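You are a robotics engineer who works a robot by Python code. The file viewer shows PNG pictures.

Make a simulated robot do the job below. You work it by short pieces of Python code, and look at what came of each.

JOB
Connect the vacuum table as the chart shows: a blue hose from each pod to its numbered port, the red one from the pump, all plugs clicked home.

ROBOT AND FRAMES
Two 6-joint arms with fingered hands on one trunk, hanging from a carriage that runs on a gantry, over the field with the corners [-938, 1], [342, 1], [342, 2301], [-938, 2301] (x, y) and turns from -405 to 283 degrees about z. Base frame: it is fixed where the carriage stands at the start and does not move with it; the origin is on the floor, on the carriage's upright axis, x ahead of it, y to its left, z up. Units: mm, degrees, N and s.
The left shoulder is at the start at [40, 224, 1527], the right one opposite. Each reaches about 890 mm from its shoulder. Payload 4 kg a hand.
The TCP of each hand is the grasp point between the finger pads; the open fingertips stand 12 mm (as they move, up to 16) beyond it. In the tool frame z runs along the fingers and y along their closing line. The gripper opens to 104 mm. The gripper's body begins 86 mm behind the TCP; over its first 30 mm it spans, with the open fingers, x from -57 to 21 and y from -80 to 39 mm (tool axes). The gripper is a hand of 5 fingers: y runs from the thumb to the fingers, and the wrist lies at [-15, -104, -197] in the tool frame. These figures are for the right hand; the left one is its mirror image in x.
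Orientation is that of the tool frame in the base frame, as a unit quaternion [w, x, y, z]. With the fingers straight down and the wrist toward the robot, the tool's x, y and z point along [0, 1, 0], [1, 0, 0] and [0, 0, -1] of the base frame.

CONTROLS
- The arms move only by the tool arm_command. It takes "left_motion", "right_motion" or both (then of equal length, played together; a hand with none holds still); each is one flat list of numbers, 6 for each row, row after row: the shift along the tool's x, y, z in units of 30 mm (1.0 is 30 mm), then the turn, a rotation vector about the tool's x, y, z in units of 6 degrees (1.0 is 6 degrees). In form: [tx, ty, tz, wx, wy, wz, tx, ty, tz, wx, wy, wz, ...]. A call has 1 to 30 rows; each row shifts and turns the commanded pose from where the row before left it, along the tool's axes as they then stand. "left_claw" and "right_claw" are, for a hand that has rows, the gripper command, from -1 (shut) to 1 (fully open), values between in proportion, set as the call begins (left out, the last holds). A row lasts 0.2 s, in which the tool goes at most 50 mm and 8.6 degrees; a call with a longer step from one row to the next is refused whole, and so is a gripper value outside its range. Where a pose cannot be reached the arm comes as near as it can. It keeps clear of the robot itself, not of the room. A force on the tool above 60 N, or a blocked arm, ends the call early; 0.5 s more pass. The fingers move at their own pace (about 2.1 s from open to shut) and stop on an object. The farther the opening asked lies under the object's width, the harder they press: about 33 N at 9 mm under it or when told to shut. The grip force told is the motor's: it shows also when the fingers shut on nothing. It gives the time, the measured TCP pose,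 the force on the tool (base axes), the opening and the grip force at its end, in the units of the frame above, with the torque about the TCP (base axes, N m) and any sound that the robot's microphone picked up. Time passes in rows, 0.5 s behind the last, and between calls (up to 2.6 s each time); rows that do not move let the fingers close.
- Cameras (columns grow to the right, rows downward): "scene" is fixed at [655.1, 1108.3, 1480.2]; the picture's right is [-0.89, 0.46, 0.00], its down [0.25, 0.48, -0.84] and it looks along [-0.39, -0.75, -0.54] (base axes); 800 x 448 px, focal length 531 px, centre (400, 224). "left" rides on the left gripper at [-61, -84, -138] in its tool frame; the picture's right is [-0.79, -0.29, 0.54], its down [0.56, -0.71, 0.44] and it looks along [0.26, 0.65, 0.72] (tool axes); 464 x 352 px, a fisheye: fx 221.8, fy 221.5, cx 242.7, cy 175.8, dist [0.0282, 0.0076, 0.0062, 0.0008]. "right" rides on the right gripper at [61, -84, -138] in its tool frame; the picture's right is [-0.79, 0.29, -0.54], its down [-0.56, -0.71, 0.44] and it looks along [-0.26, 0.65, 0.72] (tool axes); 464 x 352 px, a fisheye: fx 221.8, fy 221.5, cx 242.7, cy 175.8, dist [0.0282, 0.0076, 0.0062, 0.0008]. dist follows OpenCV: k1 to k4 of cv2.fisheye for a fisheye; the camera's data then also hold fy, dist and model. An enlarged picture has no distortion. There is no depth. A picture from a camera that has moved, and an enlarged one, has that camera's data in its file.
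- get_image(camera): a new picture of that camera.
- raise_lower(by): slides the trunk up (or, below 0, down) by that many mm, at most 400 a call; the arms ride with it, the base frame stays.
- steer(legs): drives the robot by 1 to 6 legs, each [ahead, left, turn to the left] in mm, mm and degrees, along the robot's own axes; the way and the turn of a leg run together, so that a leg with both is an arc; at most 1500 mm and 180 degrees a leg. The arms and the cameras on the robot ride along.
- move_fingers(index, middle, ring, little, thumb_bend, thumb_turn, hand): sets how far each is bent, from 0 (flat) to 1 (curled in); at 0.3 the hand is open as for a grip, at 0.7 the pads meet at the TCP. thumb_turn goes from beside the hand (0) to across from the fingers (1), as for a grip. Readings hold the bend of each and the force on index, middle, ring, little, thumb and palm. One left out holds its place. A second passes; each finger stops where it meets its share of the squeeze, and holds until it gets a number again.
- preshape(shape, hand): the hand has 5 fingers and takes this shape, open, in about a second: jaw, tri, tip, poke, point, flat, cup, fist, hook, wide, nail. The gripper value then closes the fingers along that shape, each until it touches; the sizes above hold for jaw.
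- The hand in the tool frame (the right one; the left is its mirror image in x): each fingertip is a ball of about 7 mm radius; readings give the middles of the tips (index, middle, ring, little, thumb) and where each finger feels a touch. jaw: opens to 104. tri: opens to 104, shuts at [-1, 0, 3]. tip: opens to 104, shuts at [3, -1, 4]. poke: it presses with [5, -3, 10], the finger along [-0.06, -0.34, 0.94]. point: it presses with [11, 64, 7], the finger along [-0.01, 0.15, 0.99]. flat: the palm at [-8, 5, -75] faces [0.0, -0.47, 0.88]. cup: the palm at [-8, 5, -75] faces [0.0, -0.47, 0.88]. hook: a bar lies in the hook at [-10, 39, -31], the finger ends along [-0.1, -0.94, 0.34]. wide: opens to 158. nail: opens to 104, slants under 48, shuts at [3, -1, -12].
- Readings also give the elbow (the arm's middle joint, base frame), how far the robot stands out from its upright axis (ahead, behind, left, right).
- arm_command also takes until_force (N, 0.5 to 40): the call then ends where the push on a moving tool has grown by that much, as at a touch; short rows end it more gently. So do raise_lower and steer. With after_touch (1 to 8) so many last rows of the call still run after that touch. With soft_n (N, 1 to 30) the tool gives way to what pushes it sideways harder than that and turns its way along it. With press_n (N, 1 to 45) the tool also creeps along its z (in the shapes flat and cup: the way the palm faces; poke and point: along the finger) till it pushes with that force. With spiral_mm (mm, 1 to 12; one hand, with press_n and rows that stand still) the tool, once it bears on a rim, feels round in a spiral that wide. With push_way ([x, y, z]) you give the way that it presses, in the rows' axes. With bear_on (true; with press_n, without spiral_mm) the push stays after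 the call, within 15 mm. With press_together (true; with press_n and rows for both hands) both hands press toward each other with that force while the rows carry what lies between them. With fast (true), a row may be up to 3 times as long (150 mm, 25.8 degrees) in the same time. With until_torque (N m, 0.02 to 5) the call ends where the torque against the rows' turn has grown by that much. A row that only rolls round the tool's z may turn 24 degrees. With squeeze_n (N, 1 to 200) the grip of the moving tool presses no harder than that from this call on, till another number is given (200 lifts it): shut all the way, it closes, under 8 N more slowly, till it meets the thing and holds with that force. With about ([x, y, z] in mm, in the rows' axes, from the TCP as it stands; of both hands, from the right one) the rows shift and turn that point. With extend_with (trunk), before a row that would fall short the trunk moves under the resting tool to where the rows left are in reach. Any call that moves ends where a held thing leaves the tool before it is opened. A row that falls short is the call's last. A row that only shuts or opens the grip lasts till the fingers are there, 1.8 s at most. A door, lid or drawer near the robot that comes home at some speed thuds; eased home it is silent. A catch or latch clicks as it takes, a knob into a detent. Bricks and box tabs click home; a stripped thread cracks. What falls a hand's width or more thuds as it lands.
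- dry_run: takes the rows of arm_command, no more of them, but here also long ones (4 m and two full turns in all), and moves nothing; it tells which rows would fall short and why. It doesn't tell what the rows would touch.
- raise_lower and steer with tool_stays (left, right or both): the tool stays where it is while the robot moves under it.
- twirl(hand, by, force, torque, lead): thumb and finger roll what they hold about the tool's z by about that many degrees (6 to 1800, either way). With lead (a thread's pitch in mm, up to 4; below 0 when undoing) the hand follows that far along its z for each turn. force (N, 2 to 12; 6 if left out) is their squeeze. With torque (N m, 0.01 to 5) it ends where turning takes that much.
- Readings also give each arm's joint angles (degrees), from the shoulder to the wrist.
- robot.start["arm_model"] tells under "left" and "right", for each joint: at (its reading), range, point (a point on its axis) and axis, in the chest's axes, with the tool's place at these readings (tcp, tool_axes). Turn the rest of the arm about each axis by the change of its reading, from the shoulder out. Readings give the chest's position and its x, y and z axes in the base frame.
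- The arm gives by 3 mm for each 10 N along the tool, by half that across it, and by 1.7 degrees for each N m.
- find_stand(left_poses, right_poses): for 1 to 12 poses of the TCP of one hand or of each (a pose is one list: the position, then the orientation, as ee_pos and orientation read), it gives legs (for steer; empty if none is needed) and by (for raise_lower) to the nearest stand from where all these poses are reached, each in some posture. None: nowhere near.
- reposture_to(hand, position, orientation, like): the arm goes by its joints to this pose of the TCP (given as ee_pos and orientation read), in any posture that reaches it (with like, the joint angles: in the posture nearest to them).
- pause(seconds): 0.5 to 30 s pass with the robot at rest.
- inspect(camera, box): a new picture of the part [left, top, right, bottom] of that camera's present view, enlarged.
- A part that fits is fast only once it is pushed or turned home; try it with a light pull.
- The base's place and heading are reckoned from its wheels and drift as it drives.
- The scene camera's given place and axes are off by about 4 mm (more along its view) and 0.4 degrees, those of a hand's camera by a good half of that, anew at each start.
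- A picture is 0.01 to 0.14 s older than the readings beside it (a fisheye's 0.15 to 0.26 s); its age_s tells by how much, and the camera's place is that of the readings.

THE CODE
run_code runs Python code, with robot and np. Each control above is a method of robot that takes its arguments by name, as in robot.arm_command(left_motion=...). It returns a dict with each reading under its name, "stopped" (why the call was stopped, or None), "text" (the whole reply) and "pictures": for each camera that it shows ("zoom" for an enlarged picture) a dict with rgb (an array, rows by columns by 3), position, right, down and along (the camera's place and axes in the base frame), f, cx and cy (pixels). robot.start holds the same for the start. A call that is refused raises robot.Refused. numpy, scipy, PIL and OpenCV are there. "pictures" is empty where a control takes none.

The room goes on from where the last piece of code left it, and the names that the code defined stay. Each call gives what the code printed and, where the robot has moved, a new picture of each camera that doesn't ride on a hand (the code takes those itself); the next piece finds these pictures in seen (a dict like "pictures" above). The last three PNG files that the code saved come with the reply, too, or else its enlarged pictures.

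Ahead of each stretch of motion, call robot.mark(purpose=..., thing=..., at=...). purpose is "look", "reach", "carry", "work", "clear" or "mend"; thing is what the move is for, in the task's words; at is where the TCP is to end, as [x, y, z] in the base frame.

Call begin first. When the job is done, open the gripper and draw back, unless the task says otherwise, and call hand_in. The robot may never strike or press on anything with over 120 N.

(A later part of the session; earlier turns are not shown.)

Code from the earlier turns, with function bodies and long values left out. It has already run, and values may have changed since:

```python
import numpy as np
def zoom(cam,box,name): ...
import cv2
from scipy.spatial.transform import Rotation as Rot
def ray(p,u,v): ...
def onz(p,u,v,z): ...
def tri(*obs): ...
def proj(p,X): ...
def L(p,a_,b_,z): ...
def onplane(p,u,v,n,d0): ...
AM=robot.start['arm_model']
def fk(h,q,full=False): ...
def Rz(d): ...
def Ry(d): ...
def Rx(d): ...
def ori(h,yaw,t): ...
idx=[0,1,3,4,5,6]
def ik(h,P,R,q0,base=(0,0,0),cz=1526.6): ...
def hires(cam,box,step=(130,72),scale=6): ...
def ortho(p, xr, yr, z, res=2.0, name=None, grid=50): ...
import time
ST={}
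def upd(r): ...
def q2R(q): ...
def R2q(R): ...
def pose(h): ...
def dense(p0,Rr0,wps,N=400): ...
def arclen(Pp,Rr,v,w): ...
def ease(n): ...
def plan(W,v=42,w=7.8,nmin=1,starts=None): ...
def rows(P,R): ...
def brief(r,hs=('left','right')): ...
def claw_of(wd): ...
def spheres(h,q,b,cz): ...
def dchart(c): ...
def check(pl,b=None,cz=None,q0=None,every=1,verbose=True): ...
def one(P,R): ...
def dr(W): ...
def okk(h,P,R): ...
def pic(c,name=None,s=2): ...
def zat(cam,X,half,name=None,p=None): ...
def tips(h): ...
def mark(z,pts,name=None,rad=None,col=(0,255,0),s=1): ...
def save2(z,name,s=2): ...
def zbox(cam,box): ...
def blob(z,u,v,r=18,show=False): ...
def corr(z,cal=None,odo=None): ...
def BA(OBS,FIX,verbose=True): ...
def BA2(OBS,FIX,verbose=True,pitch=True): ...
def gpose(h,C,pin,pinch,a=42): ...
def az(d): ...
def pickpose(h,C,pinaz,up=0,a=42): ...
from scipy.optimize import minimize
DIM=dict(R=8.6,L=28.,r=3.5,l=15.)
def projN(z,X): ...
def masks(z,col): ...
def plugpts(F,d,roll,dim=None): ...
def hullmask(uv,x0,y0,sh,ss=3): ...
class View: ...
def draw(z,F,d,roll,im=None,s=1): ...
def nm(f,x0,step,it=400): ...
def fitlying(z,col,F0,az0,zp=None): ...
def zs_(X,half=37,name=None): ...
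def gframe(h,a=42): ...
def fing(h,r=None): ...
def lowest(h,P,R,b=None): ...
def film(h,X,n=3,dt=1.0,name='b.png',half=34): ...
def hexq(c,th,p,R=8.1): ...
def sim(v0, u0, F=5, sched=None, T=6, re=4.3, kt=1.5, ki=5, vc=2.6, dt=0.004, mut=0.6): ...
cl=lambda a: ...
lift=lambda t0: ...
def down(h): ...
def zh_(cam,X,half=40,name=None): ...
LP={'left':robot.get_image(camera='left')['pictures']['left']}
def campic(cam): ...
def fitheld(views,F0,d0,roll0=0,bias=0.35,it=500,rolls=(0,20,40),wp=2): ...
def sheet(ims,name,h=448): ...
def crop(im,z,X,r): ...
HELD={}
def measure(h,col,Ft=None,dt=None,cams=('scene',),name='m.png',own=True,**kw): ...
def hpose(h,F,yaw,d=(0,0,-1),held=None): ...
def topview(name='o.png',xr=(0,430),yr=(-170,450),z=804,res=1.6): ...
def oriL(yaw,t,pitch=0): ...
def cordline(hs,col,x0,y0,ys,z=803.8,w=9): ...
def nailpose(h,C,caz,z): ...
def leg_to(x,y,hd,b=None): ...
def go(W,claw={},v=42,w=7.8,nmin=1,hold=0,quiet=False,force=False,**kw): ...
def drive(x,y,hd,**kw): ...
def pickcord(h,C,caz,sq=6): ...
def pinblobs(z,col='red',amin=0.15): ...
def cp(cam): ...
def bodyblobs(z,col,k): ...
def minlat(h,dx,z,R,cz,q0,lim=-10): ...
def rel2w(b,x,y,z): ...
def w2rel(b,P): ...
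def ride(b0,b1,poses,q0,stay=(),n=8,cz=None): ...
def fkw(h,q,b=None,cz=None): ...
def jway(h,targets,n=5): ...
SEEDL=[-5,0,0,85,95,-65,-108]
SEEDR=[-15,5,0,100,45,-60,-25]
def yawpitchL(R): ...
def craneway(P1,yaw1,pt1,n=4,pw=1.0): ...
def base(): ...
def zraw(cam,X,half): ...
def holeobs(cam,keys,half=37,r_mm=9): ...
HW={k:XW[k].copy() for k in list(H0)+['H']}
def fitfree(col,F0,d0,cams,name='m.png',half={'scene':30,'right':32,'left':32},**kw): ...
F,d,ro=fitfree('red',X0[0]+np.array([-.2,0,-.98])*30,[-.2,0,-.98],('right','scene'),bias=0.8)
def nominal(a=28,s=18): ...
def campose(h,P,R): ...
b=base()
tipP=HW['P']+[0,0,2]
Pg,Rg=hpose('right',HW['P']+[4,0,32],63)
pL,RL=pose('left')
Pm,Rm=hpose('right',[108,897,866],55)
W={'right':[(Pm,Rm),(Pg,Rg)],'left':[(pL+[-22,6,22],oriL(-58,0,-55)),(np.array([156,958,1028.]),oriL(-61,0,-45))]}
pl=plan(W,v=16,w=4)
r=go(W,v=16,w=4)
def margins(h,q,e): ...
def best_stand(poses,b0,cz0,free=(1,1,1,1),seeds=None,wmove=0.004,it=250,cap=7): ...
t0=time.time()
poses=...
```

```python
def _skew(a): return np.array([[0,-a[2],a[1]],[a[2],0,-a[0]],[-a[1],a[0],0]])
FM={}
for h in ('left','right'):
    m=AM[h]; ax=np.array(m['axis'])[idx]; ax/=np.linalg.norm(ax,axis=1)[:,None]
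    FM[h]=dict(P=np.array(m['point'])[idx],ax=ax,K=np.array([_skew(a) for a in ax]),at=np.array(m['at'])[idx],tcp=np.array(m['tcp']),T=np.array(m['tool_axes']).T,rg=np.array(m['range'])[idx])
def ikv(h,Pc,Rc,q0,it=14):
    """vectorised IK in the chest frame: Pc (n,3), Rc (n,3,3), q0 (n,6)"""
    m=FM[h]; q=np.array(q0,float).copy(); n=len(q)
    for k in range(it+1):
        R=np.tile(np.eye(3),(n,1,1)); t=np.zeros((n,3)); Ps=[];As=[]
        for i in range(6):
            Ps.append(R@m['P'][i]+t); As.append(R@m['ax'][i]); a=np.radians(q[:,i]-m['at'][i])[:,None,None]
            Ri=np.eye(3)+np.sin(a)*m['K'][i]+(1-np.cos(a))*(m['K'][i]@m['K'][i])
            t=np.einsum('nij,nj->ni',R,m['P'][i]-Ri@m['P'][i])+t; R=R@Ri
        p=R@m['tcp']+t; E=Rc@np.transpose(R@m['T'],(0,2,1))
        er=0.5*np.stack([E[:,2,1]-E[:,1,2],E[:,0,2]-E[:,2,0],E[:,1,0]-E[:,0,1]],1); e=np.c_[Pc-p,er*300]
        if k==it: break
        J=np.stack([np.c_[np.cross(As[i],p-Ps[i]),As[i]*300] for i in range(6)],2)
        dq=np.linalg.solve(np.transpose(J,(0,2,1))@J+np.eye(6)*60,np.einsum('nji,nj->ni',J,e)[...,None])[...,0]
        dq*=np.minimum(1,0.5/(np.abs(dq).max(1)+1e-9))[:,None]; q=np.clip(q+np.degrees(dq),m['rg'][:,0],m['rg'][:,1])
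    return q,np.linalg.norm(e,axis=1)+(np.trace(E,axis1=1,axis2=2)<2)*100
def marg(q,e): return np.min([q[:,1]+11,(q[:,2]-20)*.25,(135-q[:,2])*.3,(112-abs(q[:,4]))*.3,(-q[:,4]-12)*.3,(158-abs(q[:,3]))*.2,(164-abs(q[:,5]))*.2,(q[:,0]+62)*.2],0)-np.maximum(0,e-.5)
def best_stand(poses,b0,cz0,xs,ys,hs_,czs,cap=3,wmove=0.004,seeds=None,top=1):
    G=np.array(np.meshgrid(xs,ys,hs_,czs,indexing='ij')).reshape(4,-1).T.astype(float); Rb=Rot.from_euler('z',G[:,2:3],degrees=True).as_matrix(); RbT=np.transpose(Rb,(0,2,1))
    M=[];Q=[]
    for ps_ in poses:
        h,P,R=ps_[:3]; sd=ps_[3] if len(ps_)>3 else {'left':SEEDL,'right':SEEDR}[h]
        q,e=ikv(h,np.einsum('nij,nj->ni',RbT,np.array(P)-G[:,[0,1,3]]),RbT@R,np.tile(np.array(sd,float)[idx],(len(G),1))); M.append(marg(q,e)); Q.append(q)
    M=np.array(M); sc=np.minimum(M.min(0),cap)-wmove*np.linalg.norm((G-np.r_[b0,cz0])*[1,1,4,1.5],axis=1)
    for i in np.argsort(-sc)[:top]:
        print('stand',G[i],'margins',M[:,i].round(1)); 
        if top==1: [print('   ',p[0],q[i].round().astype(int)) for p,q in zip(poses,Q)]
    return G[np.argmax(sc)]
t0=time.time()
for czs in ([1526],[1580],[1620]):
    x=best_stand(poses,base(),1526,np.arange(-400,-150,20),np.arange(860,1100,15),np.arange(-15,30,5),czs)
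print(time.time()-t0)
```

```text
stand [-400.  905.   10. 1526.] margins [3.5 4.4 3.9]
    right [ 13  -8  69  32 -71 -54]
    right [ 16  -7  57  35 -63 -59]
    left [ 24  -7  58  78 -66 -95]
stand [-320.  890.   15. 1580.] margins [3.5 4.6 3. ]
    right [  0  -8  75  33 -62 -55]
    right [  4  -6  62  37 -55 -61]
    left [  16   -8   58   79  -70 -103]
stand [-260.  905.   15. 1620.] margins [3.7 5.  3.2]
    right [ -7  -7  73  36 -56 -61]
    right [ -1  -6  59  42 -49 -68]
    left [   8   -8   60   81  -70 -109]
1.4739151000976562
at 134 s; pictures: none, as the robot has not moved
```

```python
def torel(b1,cz1,P,R):
    """world pose now that becomes (P,R) once the robot stands at b1, cz1"""
    b=base(); x=w2rel(b1,P); return rel2w(b,x[0],x[1],P[2]-cz1+ST['chest position'][2]),Rz(b[2]-b1[2])@R
b1=(-318,891,15.5)
Pg,Rg=hpose('right',HW['P']+[3,0,35],62)
robot.mark(purpose='carry',thing='red hose, pump plug',at=[float(x) for x in Pg])
r=upd(robot.raise_lower(by=54)); brief(r); cz=ST['chest position'][2]; print(cz)
W={'right':[torel(b1,cz,Pg,Rg)],'left':[torel(b1,cz,np.array([155,958,1032.]),oriL(-61,0,-45))]}
r=go(W,v=16,w=4)
drive(*b1); fing('right')
F,d=measure('right','red',cams=('left',),name='m.png')
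zz=zh_('left',F,30,'a.png'); z=zs_(F,40,'b.png')
```

```text
left pos [231.9, 929.2, 1064.9] F [0.4, -0.2, 0.3] M [0.01, 0.0, 0.01] w 0.7 g 5.9
right pos [131.0, 895.9, 901.7] F [-0.1, 0.6, -0.7] M [0.03, 0.03, -0.01] w 7.9 g 8.5
1577.6
9 rows, t 137.9
right pos [164.3, 882.3, 898.4] F [0.2, -0.6, -0.1] M [0.0, 0.01, -0.03] w 7.9 g 8.5
left pos [256.3, 938.6, 1032.4] F [0.5, 0.7, 0.0] M [0.01, 0.01, -0.02] w 0.7 g 5.8
left pos [154.8, 957.4, 1032.0] F [-0.1, -0.3, -0.5] M [0.03, 0.02, -0.01] w 0.7 g 5.9
right pos [63.2, 901.6, 898.1] F [0.6, -0.2, -0.5] M [-0.02, -0.01, 0.02] w 7.9 g 8.4
t 139.4 base [-319.3, 890.1, 15.2] [-318.7, 891.7, 1578.5]
right bend [0.68, 0.68, 1.0, 1.0, 0.67, 1.0] ff [3.1, 7.3, 0.0, 0.0, 7.3, 0.0] tips [6.0, 10.8, 3.5] [0.1, -12.6, 3.2] touch None
right F [ 61.6 901.7 876. ] d [   0.   -6. -100.] tip [ 61.7 900.8 860.8] | tool F [-4.8 -0.6 21.6] d [-31.  -5.  95.] a=18.0 roll 18 score 310
at 143 s; pictures: scene, m.png, a.png, b.png
```

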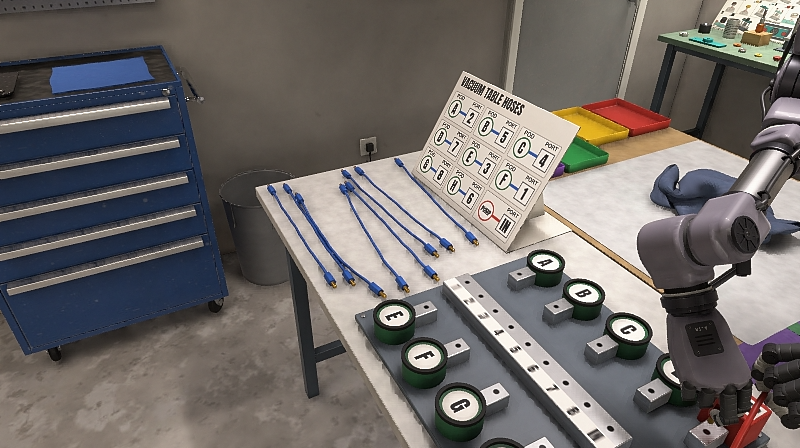

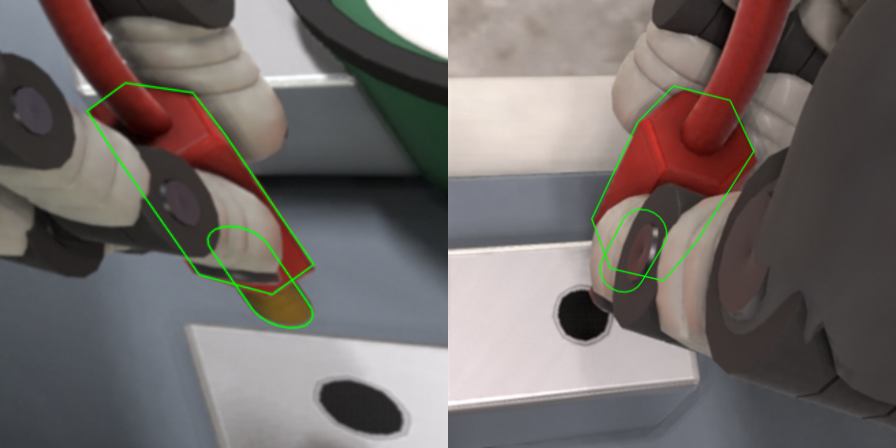

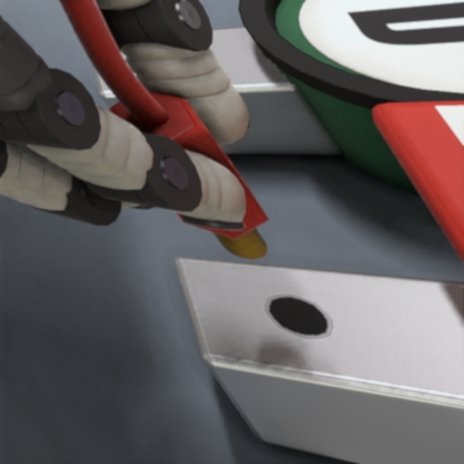

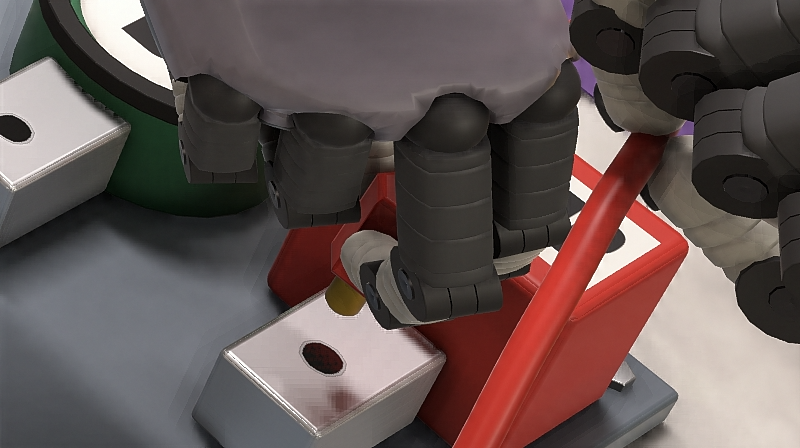

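```python
def holeshift(z,key,maxmm=4):
    Hh=HW[key]; u,v=projN(z,Hh); s=z['f']/((Hh-z['position'])@z['along']); H,Wd=z['rgb'].shape[:2]
    if not(6*s<u<Wd-6*s and 6*s<v<H-6*s): return None
    # match a dark disc with a bright surround; hidden parts count little
    g=z['rgb'].astype(np.float32).max(2); an=np.radians(np.arange(48)*7.5); ci=np.c_[np.cos(an),np.sin(an),0*an]
    A=projN(z,Hh+ci*3.55)-.5; B=projN(z,Hh+ci*4.85)-.5
    def samp(P,dx,dy): return cv2.remap(g,(P[None,:,0]+dx).astype(np.float32),(P[None,:,1]+dy).astype(np.float32),cv2.INTER_LINEAR)[0]
    def sc(dx,dy):
        a_,b_=samp(A,dx,dy),samp(B,dx,dy); return (np.clip((b_-a_)/90,0,1)*np.clip((110-a_)/50,0,1)).mean()
    R_=np.arange(-maxmm*s,maxmm*s,max(1,s/4)); best=max((sc(dx,dy),dx,dy) for dx in R_ for dy in R_)
    R2=np.arange(-s,s,.5); Sx=np.array([[sc(best[1]+dx,best[2]+dy) for dx in R2] for dy in R2]); w=np.clip(Sx-Sx.max()*0.9,0,None)
    return best[1]+(w.sum(0)@R2)/w.sum(),best[2]+(w.sum(1)@R2)/w.sum(),Sx.max(),s
SH={}
def aim(key,col,cams=('left','scene','right'),name='m.png',wb={},keep=False,bias=0.3):
    p,R=pose('right'); F0=p+R@HELD['right'][0]; d0=R@HELD['right'][1]; Vs=[];zs=[]; Xc=(F0+HW[key])/2+[0,0,4]
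    for c in cams:
        z=zs_(Xc,30) if c=='scene' else zh_(c,Xc,40 if c=='right' else 32)
        hs_=holeshift(z,key) if not keep else None
        if hs_ and hs_[2]>0.42: SH[c,key]=(hs_[0]/z['f'],hs_[1]/z['f']); print(' ',c,'hole shift mm %.1f %.1f q %.2f'%(hs_[0]/hs_[3],hs_[1]/hs_[3],hs_[2]))
        elif not keep: print(' ',c,'hole unclear',hs_ and round(hs_[2],2))
        if (c,key) in SH: z['cx']+=SH[c,key][0]*z['f']; z['cy']+=SH[c,key][1]*z['f']
        v=View(z,col,F0-5*d0,36); k=wb.get(c,1.); v.score=(lambda f,k:(lambda F,d,ro,**kw:f(F,d,ro,wb=k,**kw)))(v.score,k); Vs.append(v); zs.append(z)
    F,d,ro,sc=fitheld(Vs,F0,d0,bias=bias,wp=4,rolls=(0,30))
    HELD['right']=(R.T@(F-p),R.T@d,ro); ims=[]
    for z in zs:
        im=draw(z,F,d,ro); an=np.radians(np.arange(24)*15); cv2.polylines(im,[((projN(z,HW[key]+np.c_[np.cos(an),np.sin(an),0*an]*4.2)-.5)*16).astype(np.int32)],True,(255,255,0),1,cv2.LINE_AA,4)
        ims.append(crop(im,z,Xc,36))
    sheet(ims,name); dt=HELD['right'][1]
    print('tip-hole',F+d*DIM['l']-HW[key],'d',np.round(d*100),'| tool F',HELD['right'][0],'a=%.1f'%np.degrees(np.arctan2(-dt[0],dt[2])),'dy %.0f'%np.degrees(dt[1]),'score',round(sc))
    return F,d
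F,d=aim('P','red',wb={'scene':0},name='m0.png')
robot.mark(purpose='work',thing='red hose, pump plug',at=[float(x) for x in HW['P']+[0,0,20]])
Pg,Rg=hpose('right',HW['P']+[0,0,DIM['l']+3.5],62)
r=go({'right':[(Pg,Rg)]},v=8,w=2,hold=1)
F,d=aim('P','red',wb={'scene':0})
```

```text
left hole shift mm -0.5 -0.2 q 1.00
  scene hole shift mm 0.0 -0.0 q 1.00
  right hole shift mm 0.6 -0.2 q 0.89
tip-hole [ 1.4 -1.4 19.9] d [   1.   -8. -100.] | tool F [-5.2 -1.3 22.6] a=18.8 dy -4 score 481
5 rows, t 147.3
right pos [60.6, 899.2, 881.9] F [0.1, 0.4, -1.0] M [0.0, 0.0, 0.02] w 7.9 g 8.8
  left hole shift mm -4.4 -0.7 q 0.44
  scene hole shift mm -0.1 0.0 q 0.69
  right hole shift mm 4.4 2.8 q 0.43
tip-hole [-0.8  1.1  4.4] d [  -2.   -1. -100.] | tool F [-5.   0.8 22.1] a=18.5 dy -5 score 400
at 148 s; pictures: scene, m0.png, m.png
```

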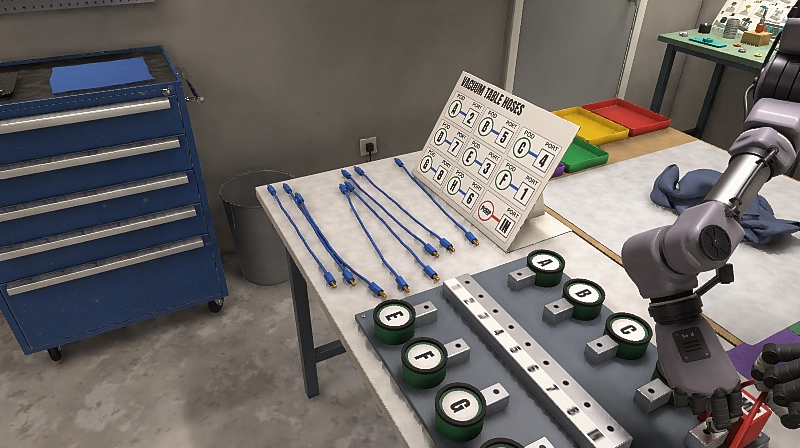

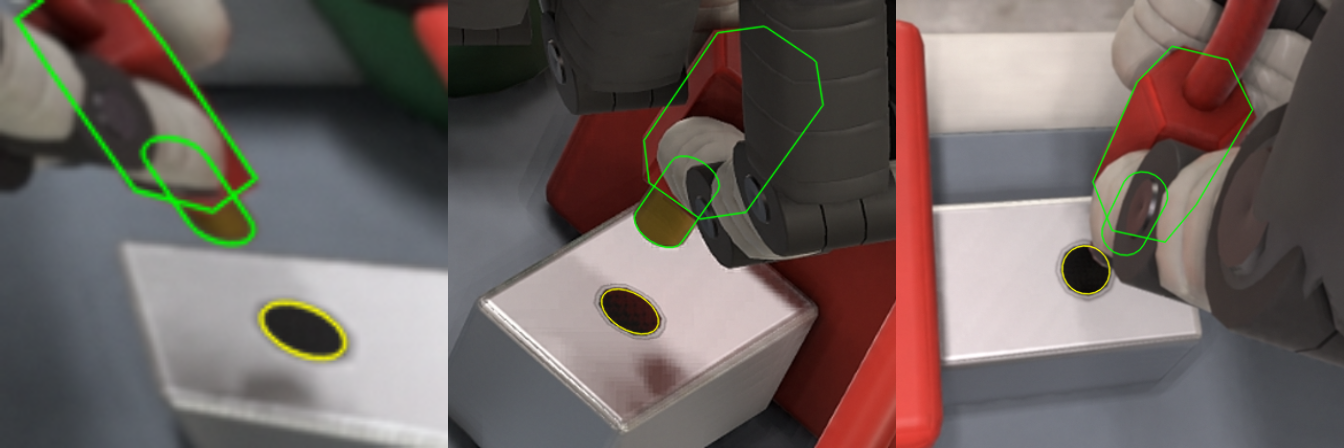

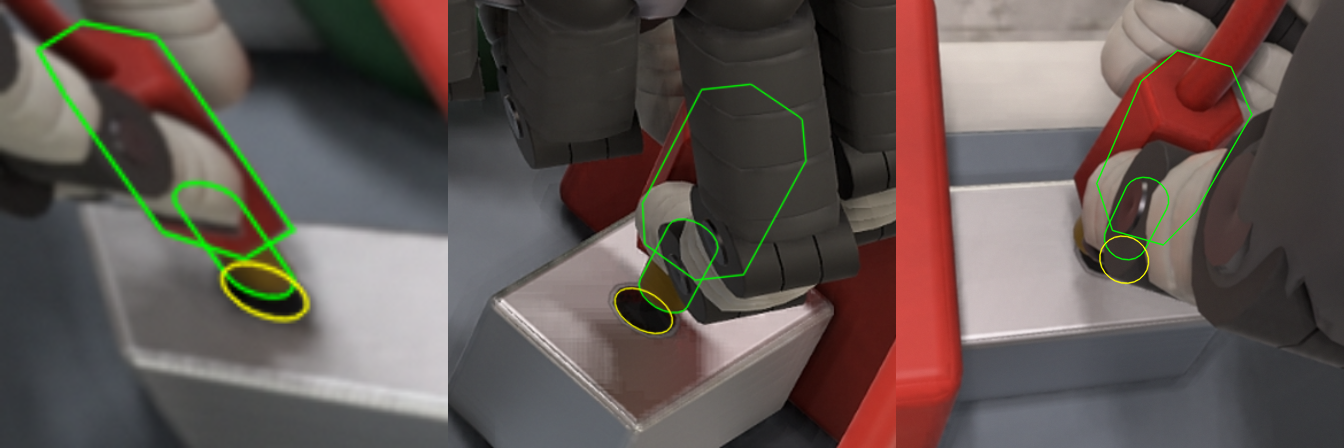

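```python
SH.clear(); SH['left','P']=(-0.5/300,-0.2/300); SH['right','P']=(0.6/210,-0.2/210)
F,d=aim('P','red',wb={'scene':0},keep=True)
zz=zh_('left',HW['P']+[0,0,8],16); save2(zz,'a.png',1); print(zz['f'])
```

```text
tip-hole [0.2 1.9 3.8] d [  -7.    1. -100.] | tool F [-6.6  2.  22.4] a=15.2 dy -5 score 475
1027.8
at 148 s; pictures: m.png, a.png
```

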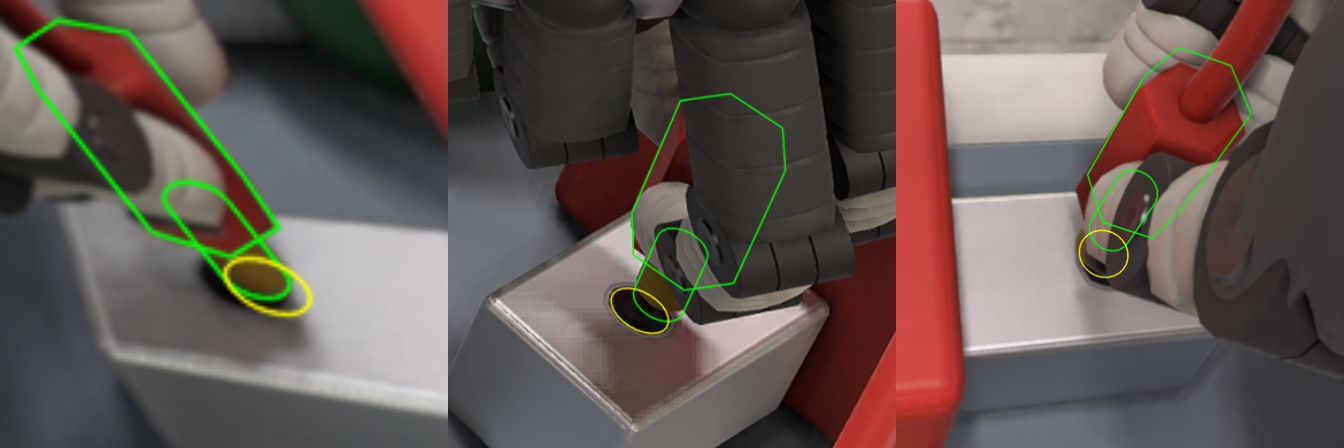

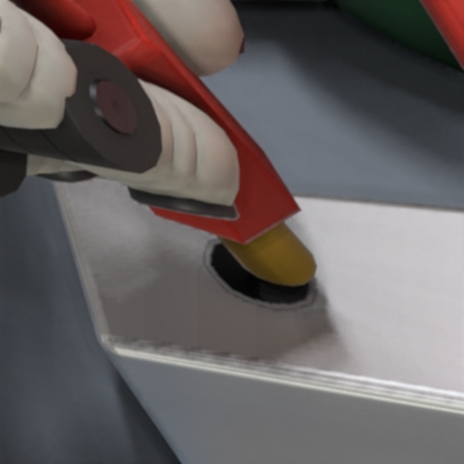

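```python
def holeshift(z,key,maxmm=5,col='red'):
    Hh=HW[key]; u,v=projN(z,Hh); s=z['f']/((Hh-z['position'])@z['along']); H,Wd=z['rgb'].shape[:2]
    if not(6*s<u<Wd-6*s and 6*s<v<H-6*s): return None
    g=z['rgb'].astype(np.float32).max(2); an=np.radians(np.arange(48)*7.5); ci=np.c_[np.cos(an),np.sin(an),0*an]
    A=projN(z,Hh+ci*3.5)-.5; B=projN(z,Hh+ci*4.9)-.5; A2=projN(z,Hh+ci*2.6)-.5
    def S_(dxs,dys):
        DX,DY=np.meshgrid(dxs,dys); f=lambda P:cv2.remap(g,(P[None,:,0]+DX.reshape(-1,1)).astype(np.float32),(P[None,:,1]+DY.reshape(-1,1)).astype(np.float32),cv2.INTER_LINEAR)
        a_,b_,c_=f(A),f(B),f(A2)
        return (np.clip((b_-a_-15)/50,0,1)*np.clip((70-a_)/25,0,1)*np.clip((80-c_)/25,0.3,1)).mean(1).reshape(DX.shape)
    R_=np.arange(-maxmm*s,maxmm*s,max(.5,s/6)); Sx=S_(R_,R_); j,i=np.unravel_index(Sx.argmax(),Sx.shape)
    near=(np.abs(R_-R_[i])[None]<s)&(np.abs(R_-R_[j])[:,None]<s); w=np.clip(Sx-Sx.max()*0.9,0,None)*near
    return (w.sum(0)@R_)/w.sum(),(w.sum(1)@R_)/w.sum(),Sx.max(),s
def zsharp(c,X,mm=30):
    """enlargement about X that covers about +-mm"""
    if c=='scene': return zs_(X,22)
    p=campic(c); p=dict(p); p['cam']=c; pc=corr(p); dist=np.linalg.norm(X-pc['position']); return zh_(c,X,max(14,int(round(mm/dist*222))))
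def aim(key,col,cams=('left','scene','right'),name='m.png',wb={},bias=0.3,wright=0.6):
    p,R=pose('right'); F0=p+R@HELD['right'][0]; d0=R@HELD['right'][1]; Vs=[];zs=[]; Xc=(F0+HW[key])/2+[0,0,4]
    for c in cams:
        z=zsharp(c,Xc+([0,0,8] if c=='right' else 0),30); hs_=holeshift(z,key); ok=hs_ and hs_[2]>(0.75 if c=='right' else 0.36)
        if hs_: print('  %s hole shift %.1f %.1f q %.2f%s'%(c,hs_[0]/hs_[3],hs_[1]/hs_[3],hs_[2],'' if ok else ' unused'))
        if ok and c!='scene': z['cx']+=hs_[0]; z['cy']+=hs_[1]
        v=View(z,col,F0-5*d0,36); k=wb.get(c,1.); 
        if c=='right' and not ok: v.sc*=wright
        if c=='left' and not ok: v.sc*=0.15
        v.score=(lambda f,k:(lambda F,d,ro,**kw:f(F,d,ro,wb=k,**kw)))(v.score,k); Vs.append(v); zs.append(z)
    F,d,ro,sc=fitheld(Vs,F0,d0,bias=bias,wp=4,rolls=(0,30))
    HELD['right']=(R.T@(F-p),R.T@d,ro); ims=[]
    for z in zs:
        im=draw(z,F,d,ro); an=np.radians(np.arange(24)*15); cv2.polylines(im,[((projN(z,HW[key]+np.c_[np.cos(an),np.sin(an),0*an]*4.2)-.5)*16).astype(np.int32)],True,(255,255,0),1,cv2.LINE_AA,4)
        ims.append(crop(im,z,Xc,36))
    sheet(ims,name); dt=HELD['right'][1]
    print('tip-hole',F+d*DIM['l']-HW[key],'d',np.round(d*100),'| tool F',HELD['right'][0],'a=%.1f'%np.degrees(np.arctan2(-dt[0],dt[2])),'dy %.0f'%np.degrees(dt[1]),'score',round(sc))
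    return F,d
F,d=aim('P','red',wb={'scene':0}); print(ST['chest position'],ST['left_ee_pos'],ST['left_orientation'])
```

```text
left hole shift -4.6 -0.2 q 0.60
  scene hole shift -0.1 0.1 q 0.81
  right hole shift 4.3 2.8 q 0.29 unused
tip-hole [-2.9  0.4  2.6] d [-10.  -0. -99.] | tool F [-5.3 -0.4 24. ] a=13.8 dy -7 score 500
[-319.1, 891.8, 1578.5] [154.3, 957.5, 1031.8] [0.372, 0.894, 0.232, 0.095]
at 148 s; pictures: m.png
```

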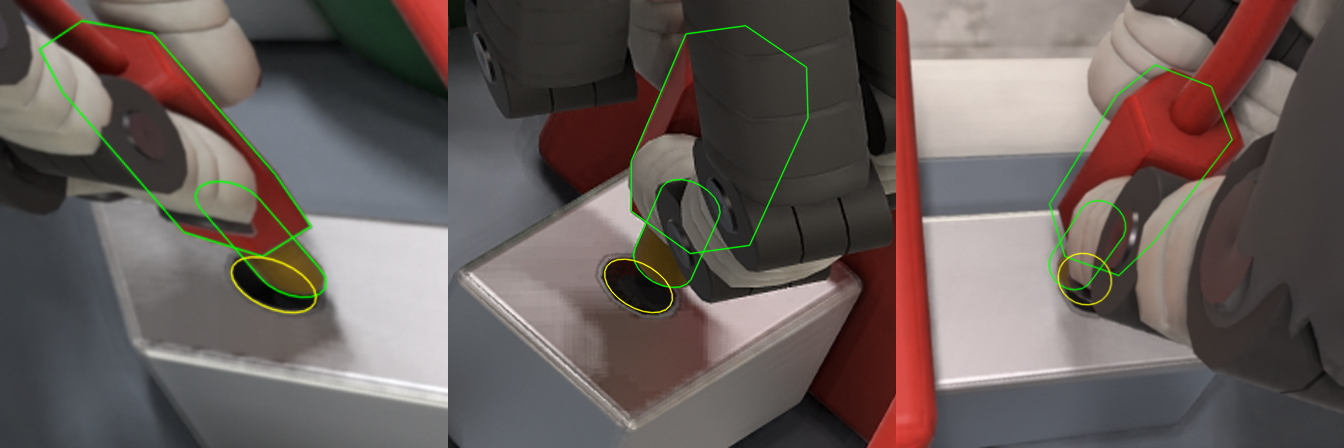

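```python
import inspect as _insp, time
print(HELD)
print(pose('right'), pose('left'), base())
```

```text
{'left': (array([10.2, 26.6, 54.4]), array([0.3, 0.5, 0.8]), np.float64(-5.937237876617285)), 'right': (array([-5.3, -0.4, 24. ]), array([-0.2, -0.1,  1. ]), np.float64(21.881040825762355))}
(array([ 60.6, 899.2, 881.9]), array([[-0.8,  0.5, -0.3],
       [ 0.4,  0.9,  0.2],
       [ 0.3,  0.1, -0.9]])) (array([ 154.3,  957.5, 1031.8]), array([[ 0.9,  0.3,  0.3],
       [ 0.5, -0.6, -0.6],
       [-0. ,  0.7, -0.7]])) (-319.1, 891.8, 15.433017878308247)
at 148 s; pictures: none, as the robot has not moved
```

```python
np.set_printoptions(precision=1,suppress=True)
F,d=aim('P','red',wb={'scene':0})
a=pic('scene','s.png'); b=pic('right','r.png')
```

```text
left hole shift -4.5 -0.2 q 0.59
  scene hole shift -0.1 0.1 q 0.81
  right hole shift 0.8 1.6 q 0.26 unused
tip-hole [-2.8  0.4  2.6] d [-10.  -1. -99.] | tool F [-5.3 -0.3 23.9] a=13.9 dy -7 score 499
at 148 s; pictures: m.png, s.png, r.png
```

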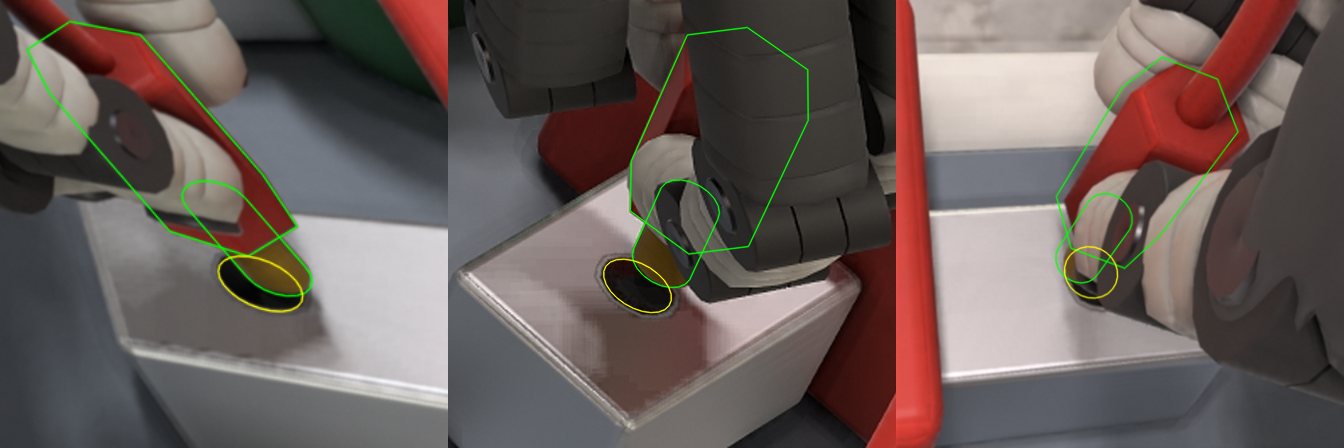

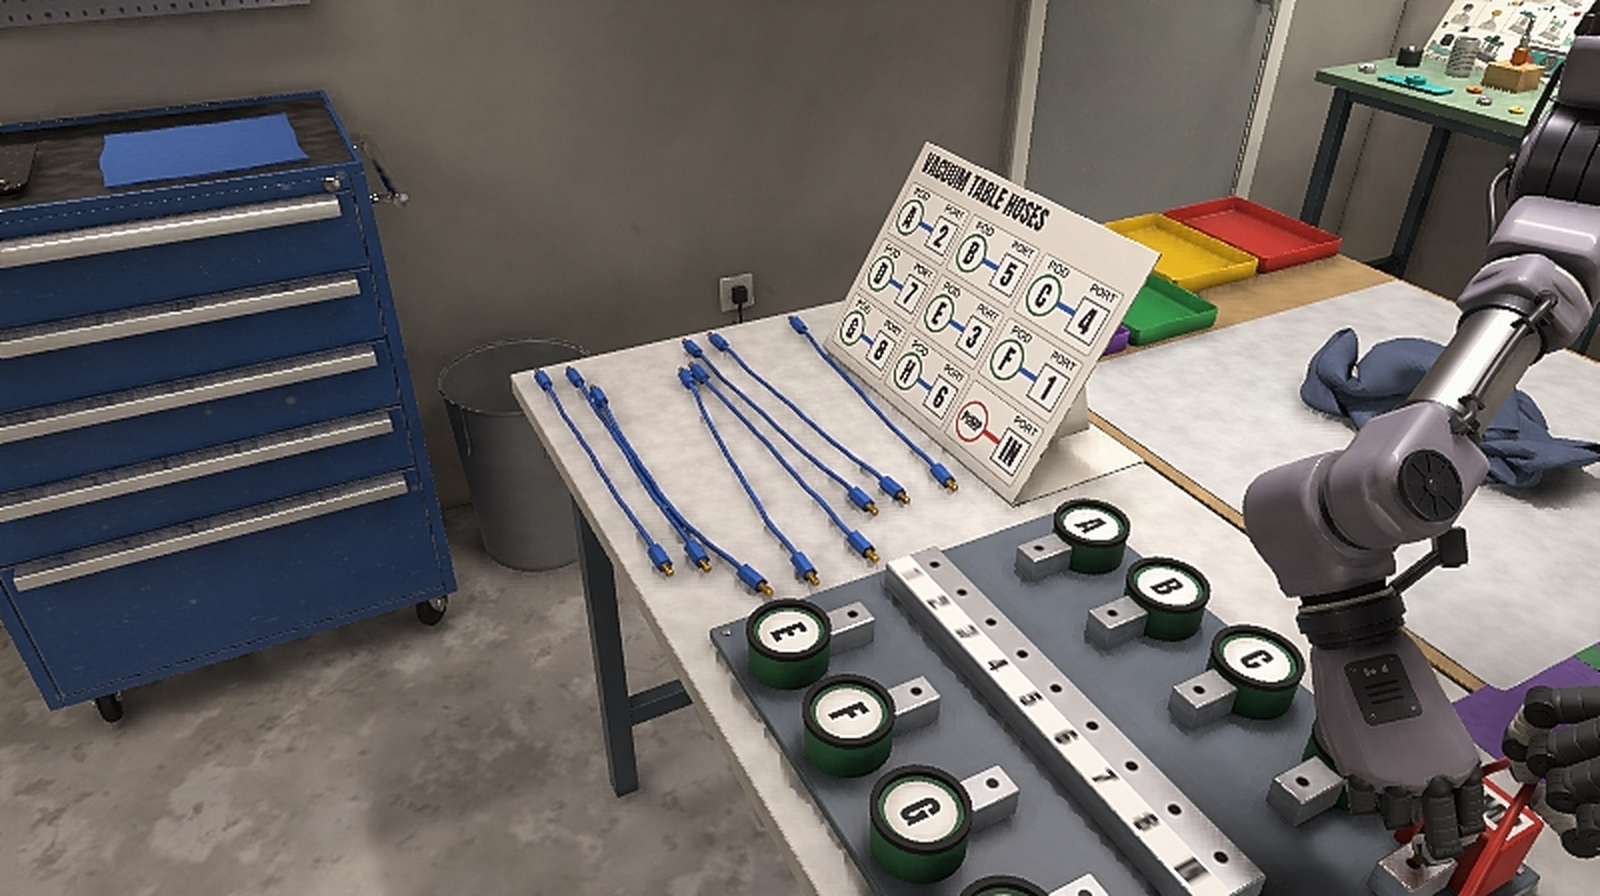

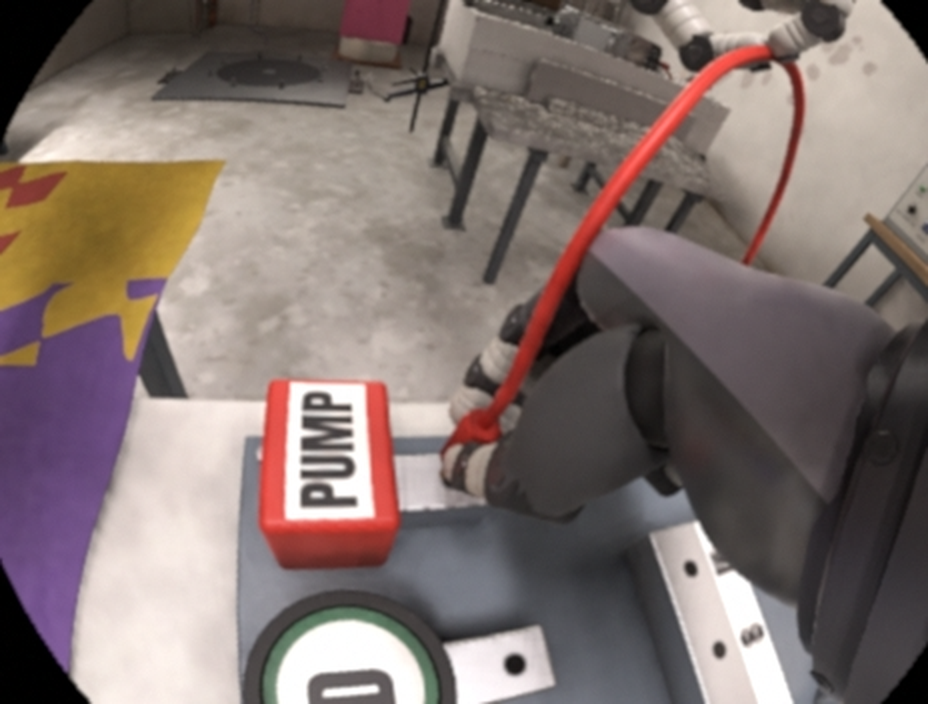

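```python
Ft,dt,ro=HELD['right']
P1,R1=hpose('right',HW['P']+[0,0,DIM['l']+1.5],62)
print(P1,R1, DIM)
robot.mark(purpose='work',thing='red hose plug into the pump socket',at=[float(x) for x in P1-[0,0,16]])
r=go({'right':[(P1,R1)]},v=6,w=3)
F,d=aim('P','red',wb={'scene':0}); fing('right',r)
```

```text
[ 59.3 898.3 880.9] [[-0.9  0.5 -0.2]
 [ 0.4  0.9  0.2]
 [ 0.2  0.1 -1. ]] {'R': 8.15, 'L': 29.8, 'r': 3.6, 'l': 15.2}
4 rows, t 149.2
right pos [60.8, 898.9, 882.6] F [2.3, 1.1, 1.6] M [-0.13, 0.18, -0.03] w 6.7 g 12.0
  left hole shift -1.6 -1.0 q 0.64
  scene hole shift 0.1 -0.0 q 0.75
  right hole shift -0.2 -0.4 q 0.68 unused
tip-hole [-1.2  0.2  4.3] d [  -3.   -4. -100.] | tool F [-3.1 -1.  23.3] a=13.3 dy -10 score 544
right bend [0.67, 0.67, 1.0, 1.0, 0.68, 1.0] ff [6.1, 9.1, 0.0, 0.0, 12.1, 0.1] tips [6.0, 12.3, 3.8] [1.3, -10.3, 2.4] touch [[4.6, 10.2, 3.2], [-6.2, 7.7, 5.7], None, None, [1.1, -4.6, 3.2]]
at 150 s; pictures: scene, m.png
```

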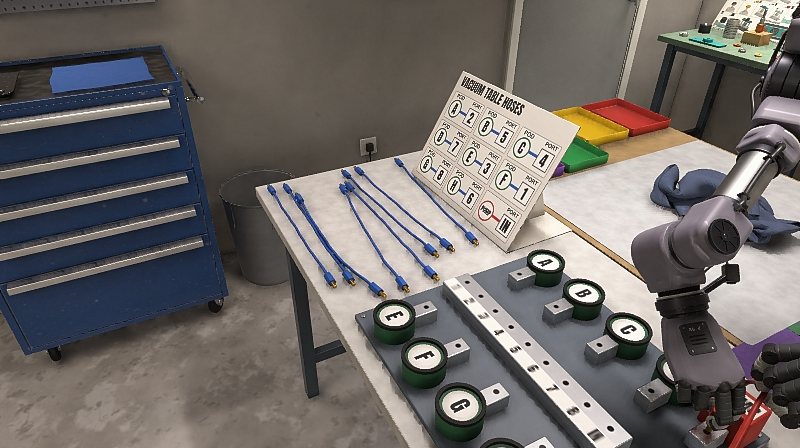

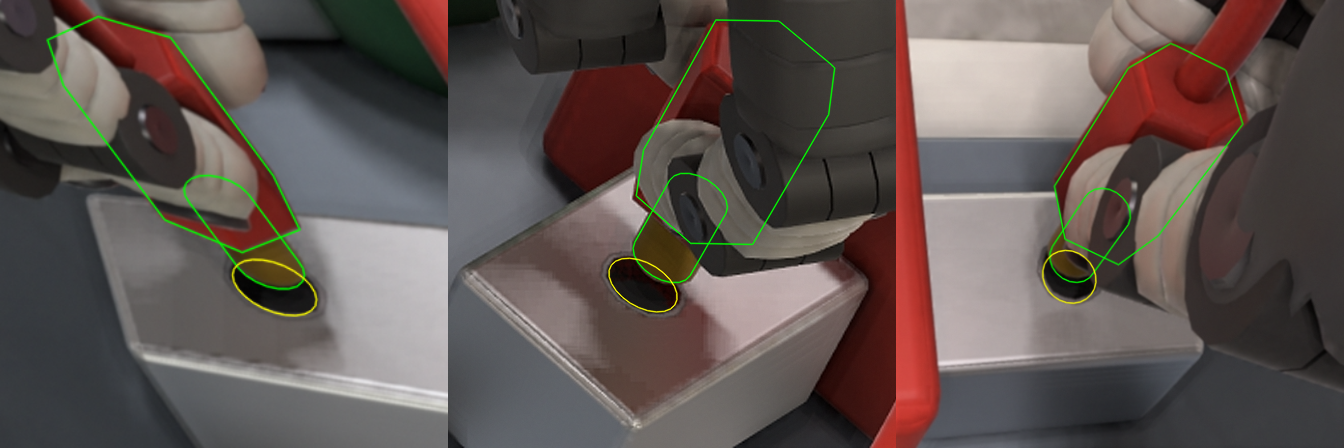

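```python
p,R=pose('right')
r=go({'right':[(p+[0.8,-0.2,-3],R),(p+[0.8,-0.2,-20],R)]},v=3,until_force=4.0)
print(r['text']); fing('right',r)
F,d=aim('P','red',wb={'scene':0})
```

```text
9 rows, t 151.9
STOPPED: stopped in row 6 (right hand): the force on the tool changed by as much as was asked; the commanded pose now lies on the row's line, as far along as the tool got
right pos [62.3, 899.5, 871.8] F [2.3, 0.6, 3.4] M [-0.09, 0.12, 0.0] w 6.7 g 12.9
time_s: 151.9
left_ee_pos: [154.0, 957.0, 1031.6]
left_orientation: [0.372, 0.894, 0.232, 0.095]
left_contact_force: [-1.5, -1.1, -1.8]
left_moment: [-0.04, -0.02, 0.0]
left_gripper_width: 0.1
left_grasp_force: 5.7
left_shape: nail
left_bend: [0.76, 1.0, 1.0, 1.0, 0.52, 1.0]
left_finger forces: [0.1, 0.0, 0.0, 0.0, 0.0, 0.1]
left_fingertips: [[-6.2, 3.9, -11.6], [9.6, -2.2, -58.6], [26.8, -4.8, -65.5], [43.1, -6.6, -71.2], [-0.9, -9.7, -13.0]]
left_joint angles: [15.4, -8.9, 0.0, 60.6, 77.4, -70.7, -101.5]
left_elbow: [-209.8, 1095.6, 1260.1]
right_ee_pos: [62.3, 899.5, 871.8]
right_orientation: [-0.102, 0.232, 0.963, 0.09]
right_contact_force: [2.3, 0.6, 3.4]
right_moment: [-0.09, 0.12, 0.0]
right_gripper_width: 6.7
right_grasp_force: 12.9
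right_shape: tri
right_bend: [0.66, 0.67, 1.0, 1.0, 0.68, 1.0]
right_finger forces: [7.1, 10.2, 0.0, 0.0, 12.5, 0.1]
right_fingertips: [[7.0, 12.0, 3.9], [-9.4, 9.6, 4.2], [-27.5, -5.0, -66.2], [-42.8, -6.9, -71.5], [0.9, -9.6, 1.8]]
right_touch: [[4.2, 10.0, 3.1], [-6.8, 7.9, 6.9], -, -, [0.2, -4.3, 3.4]]
right_joint angles: [-0.4, -4.1, 0.0, 68.4, 46.3, -53.8, -67.1]
right_elbow: [-200.2, 717.4, 1235.3]
right joints allow a turn about the tool's z of: [30.0, -50.0]
trunk travel left (down, up): [-751.0, 49.0]
robot x, y, heading: [-319.7, 890.2, 15.2]
stands out: [523.0, 94.0, 286.0, 287.0]
chest position: [-319.0, 891.8, 1578.5]
chest axes: [[0.9639, 0.2661, 0.0001], [-0.2661, 0.9639, -0.0001], [-0.0001, 0.0, 1.0]]
stopped in row 6 (right hand): the force on the tool changed by as much as was asked; the commanded pose now lies on the row's line, as far along as the tool got
right bend [0.66, 0.67, 1.0, 1.0, 0.68, 1.0] ff [7.1, 10.2, 0.0, 0.0, 12.5, 0.1] tips [7.0, 12.0, 3.9] [0.9, -9.6, 1.8] touch [[4.2, 10.0, 3.1], [-6.8, 7.9, 6.9], None, None, [0.2, -4.3, 3.4]]
  left hole shift -2.5 -0.2 q 0.27 unused
  scene hole shift 5.0 1.5 q 0.32 unused
  right hole shift 0.4 0.9 q 0.39 unused
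tip-hole [-0.1 -0.3 -2.2] d [-13. -11. -99.] | tool F [-3.   0.1 19.2] a=10.2 dy -16 score 150
at 153 s; pictures: scene, m.png
```

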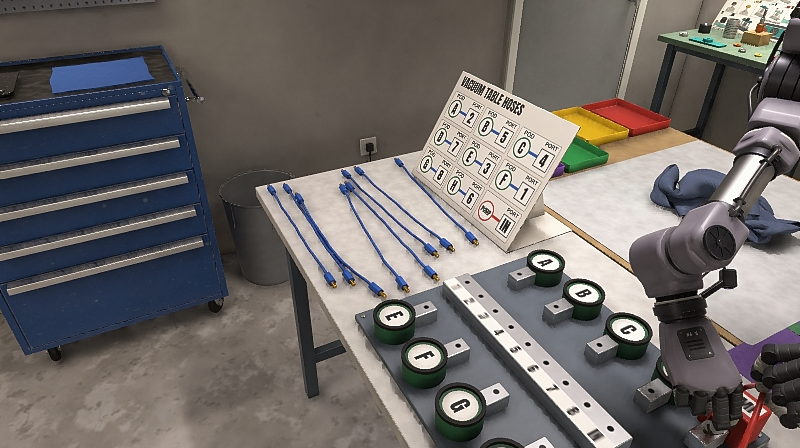

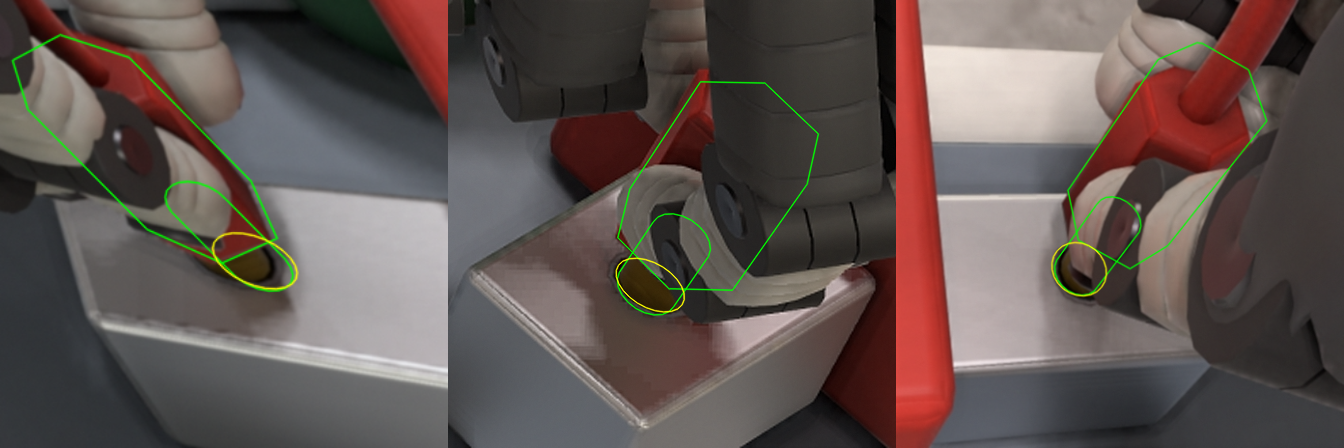

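```python
HELD['right']=(np.array([-3.1,-1.,23.3]),np.array([-0.23,-0.15,0.96])/np.linalg.norm([-0.23,-0.15,0.96]),20.)
r=upd(robot.arm_command(right_motion=[0.]*6*8,right_claw=-1,squeeze_n=20,press_n=12,push_way=down('right')))
print('\n'.join(l for l in r['text'].split('\n') if not l.startswith('left')))
Xc=HW['P']+[0,0,10]
sheet([cv2.resize(zsharp(c,Xc,30)['rgb'],(448,448)) for c in ('left','scene','right')],'m.png')
```

```text
time_s: 156.6
right_ee_pos: [64.2, 899.9, 871.7]
right_orientation: [-0.101, 0.233, 0.963, 0.09]
right_contact_force: [2.1, 0.3, 10.3]
right_mean force: [2.05, 1.05, 9.36]
right_moment: [-0.01, 0.17, -0.03]
right_gripper_width: 6.7
right_grasp_force: 20.0
right_shape: tri
right_bend: [0.66, 0.67, 1.0, 1.0, 0.68, 1.0]
right_finger forces: [10.3, 15.5, 0.1, 0.1, 22.6, 0.0]
right_fingertips: [[7.0, 12.0, 3.9], [-9.8, 11.1, 4.3], [-26.9, -5.2, -64.9], [-43.3, -7.3, -69.8], [2.6, -7.2, 1.6]]
right_touch: [[4.8, 11.3, 3.0], [-6.9, 9.0, 7.1], -, -, [1.7, -2.9, 3.1]]
right_joint angles: [0.1, -3.9, 0.0, 67.3, 47.0, -53.3, -67.8]
right_elbow: [-197.2, 718.9, 1237.2]
right joints allow a turn about the tool's z of: [30.0, -50.0]
trunk travel left (down, up): [-751.0, 49.0]
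robot x, y, heading: [-319.7, 890.2, 15.2]
stands out: [523.0, 94.0, 286.0, 288.0]
chest position: [-318.9, 891.8, 1578.6]
chest axes: [[0.9639, 0.2661, 0.0002], [-0.2661, 0.9639, -0.0001], [-0.0003, 0.0, 1.0]]
at 157 s; pictures: scene, m.png
```

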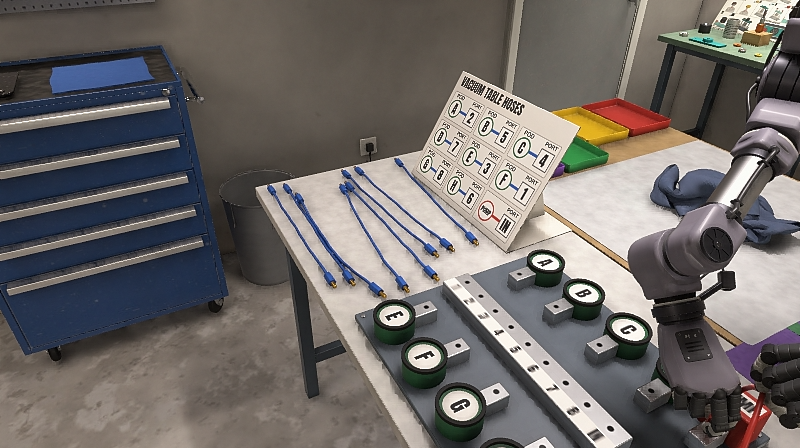

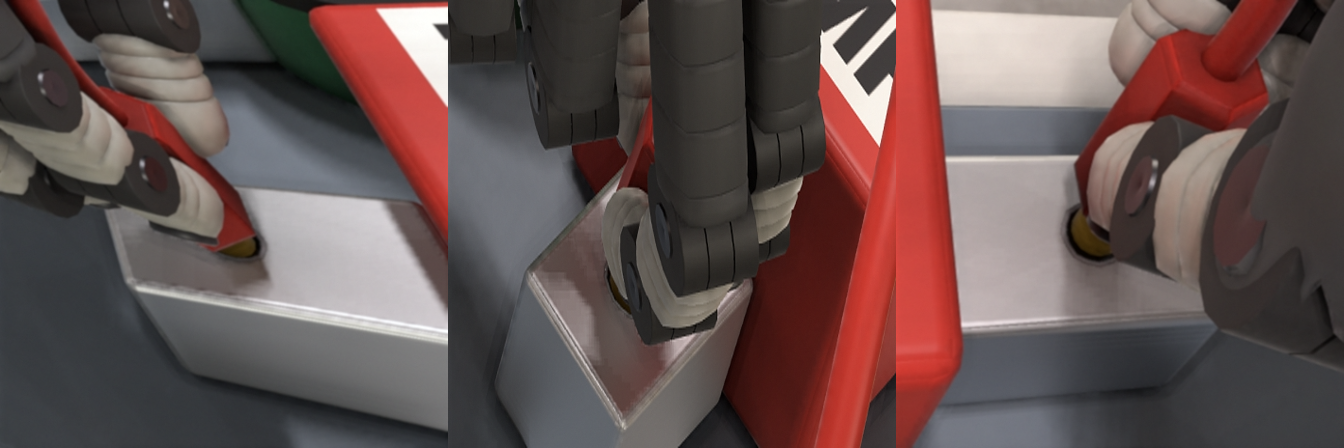

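```python
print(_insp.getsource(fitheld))
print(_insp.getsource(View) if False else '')
F,d,ro=fitfree('red',HW['P']+[0,0,8],[0,0,-1],('left','scene','right'),bias=0.3)
print(F-HW['P'], 'axis at hole level', F+d*((F[2]-HW['P'][2])/-d[2])-HW['P'])
```

```text
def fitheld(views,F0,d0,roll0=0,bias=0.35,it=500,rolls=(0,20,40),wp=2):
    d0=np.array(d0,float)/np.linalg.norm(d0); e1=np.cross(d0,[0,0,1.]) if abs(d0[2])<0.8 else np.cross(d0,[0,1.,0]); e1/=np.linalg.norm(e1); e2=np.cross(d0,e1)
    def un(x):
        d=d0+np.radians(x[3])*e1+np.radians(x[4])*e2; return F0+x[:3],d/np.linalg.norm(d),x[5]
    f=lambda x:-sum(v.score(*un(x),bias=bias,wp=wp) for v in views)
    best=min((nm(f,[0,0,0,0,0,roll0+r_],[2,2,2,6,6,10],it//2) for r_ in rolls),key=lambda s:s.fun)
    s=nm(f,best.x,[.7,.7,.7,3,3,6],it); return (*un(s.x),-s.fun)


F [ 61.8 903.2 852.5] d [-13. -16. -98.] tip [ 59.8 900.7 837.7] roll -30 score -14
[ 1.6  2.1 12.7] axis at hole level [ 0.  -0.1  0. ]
at 157 s; pictures: m.png
```

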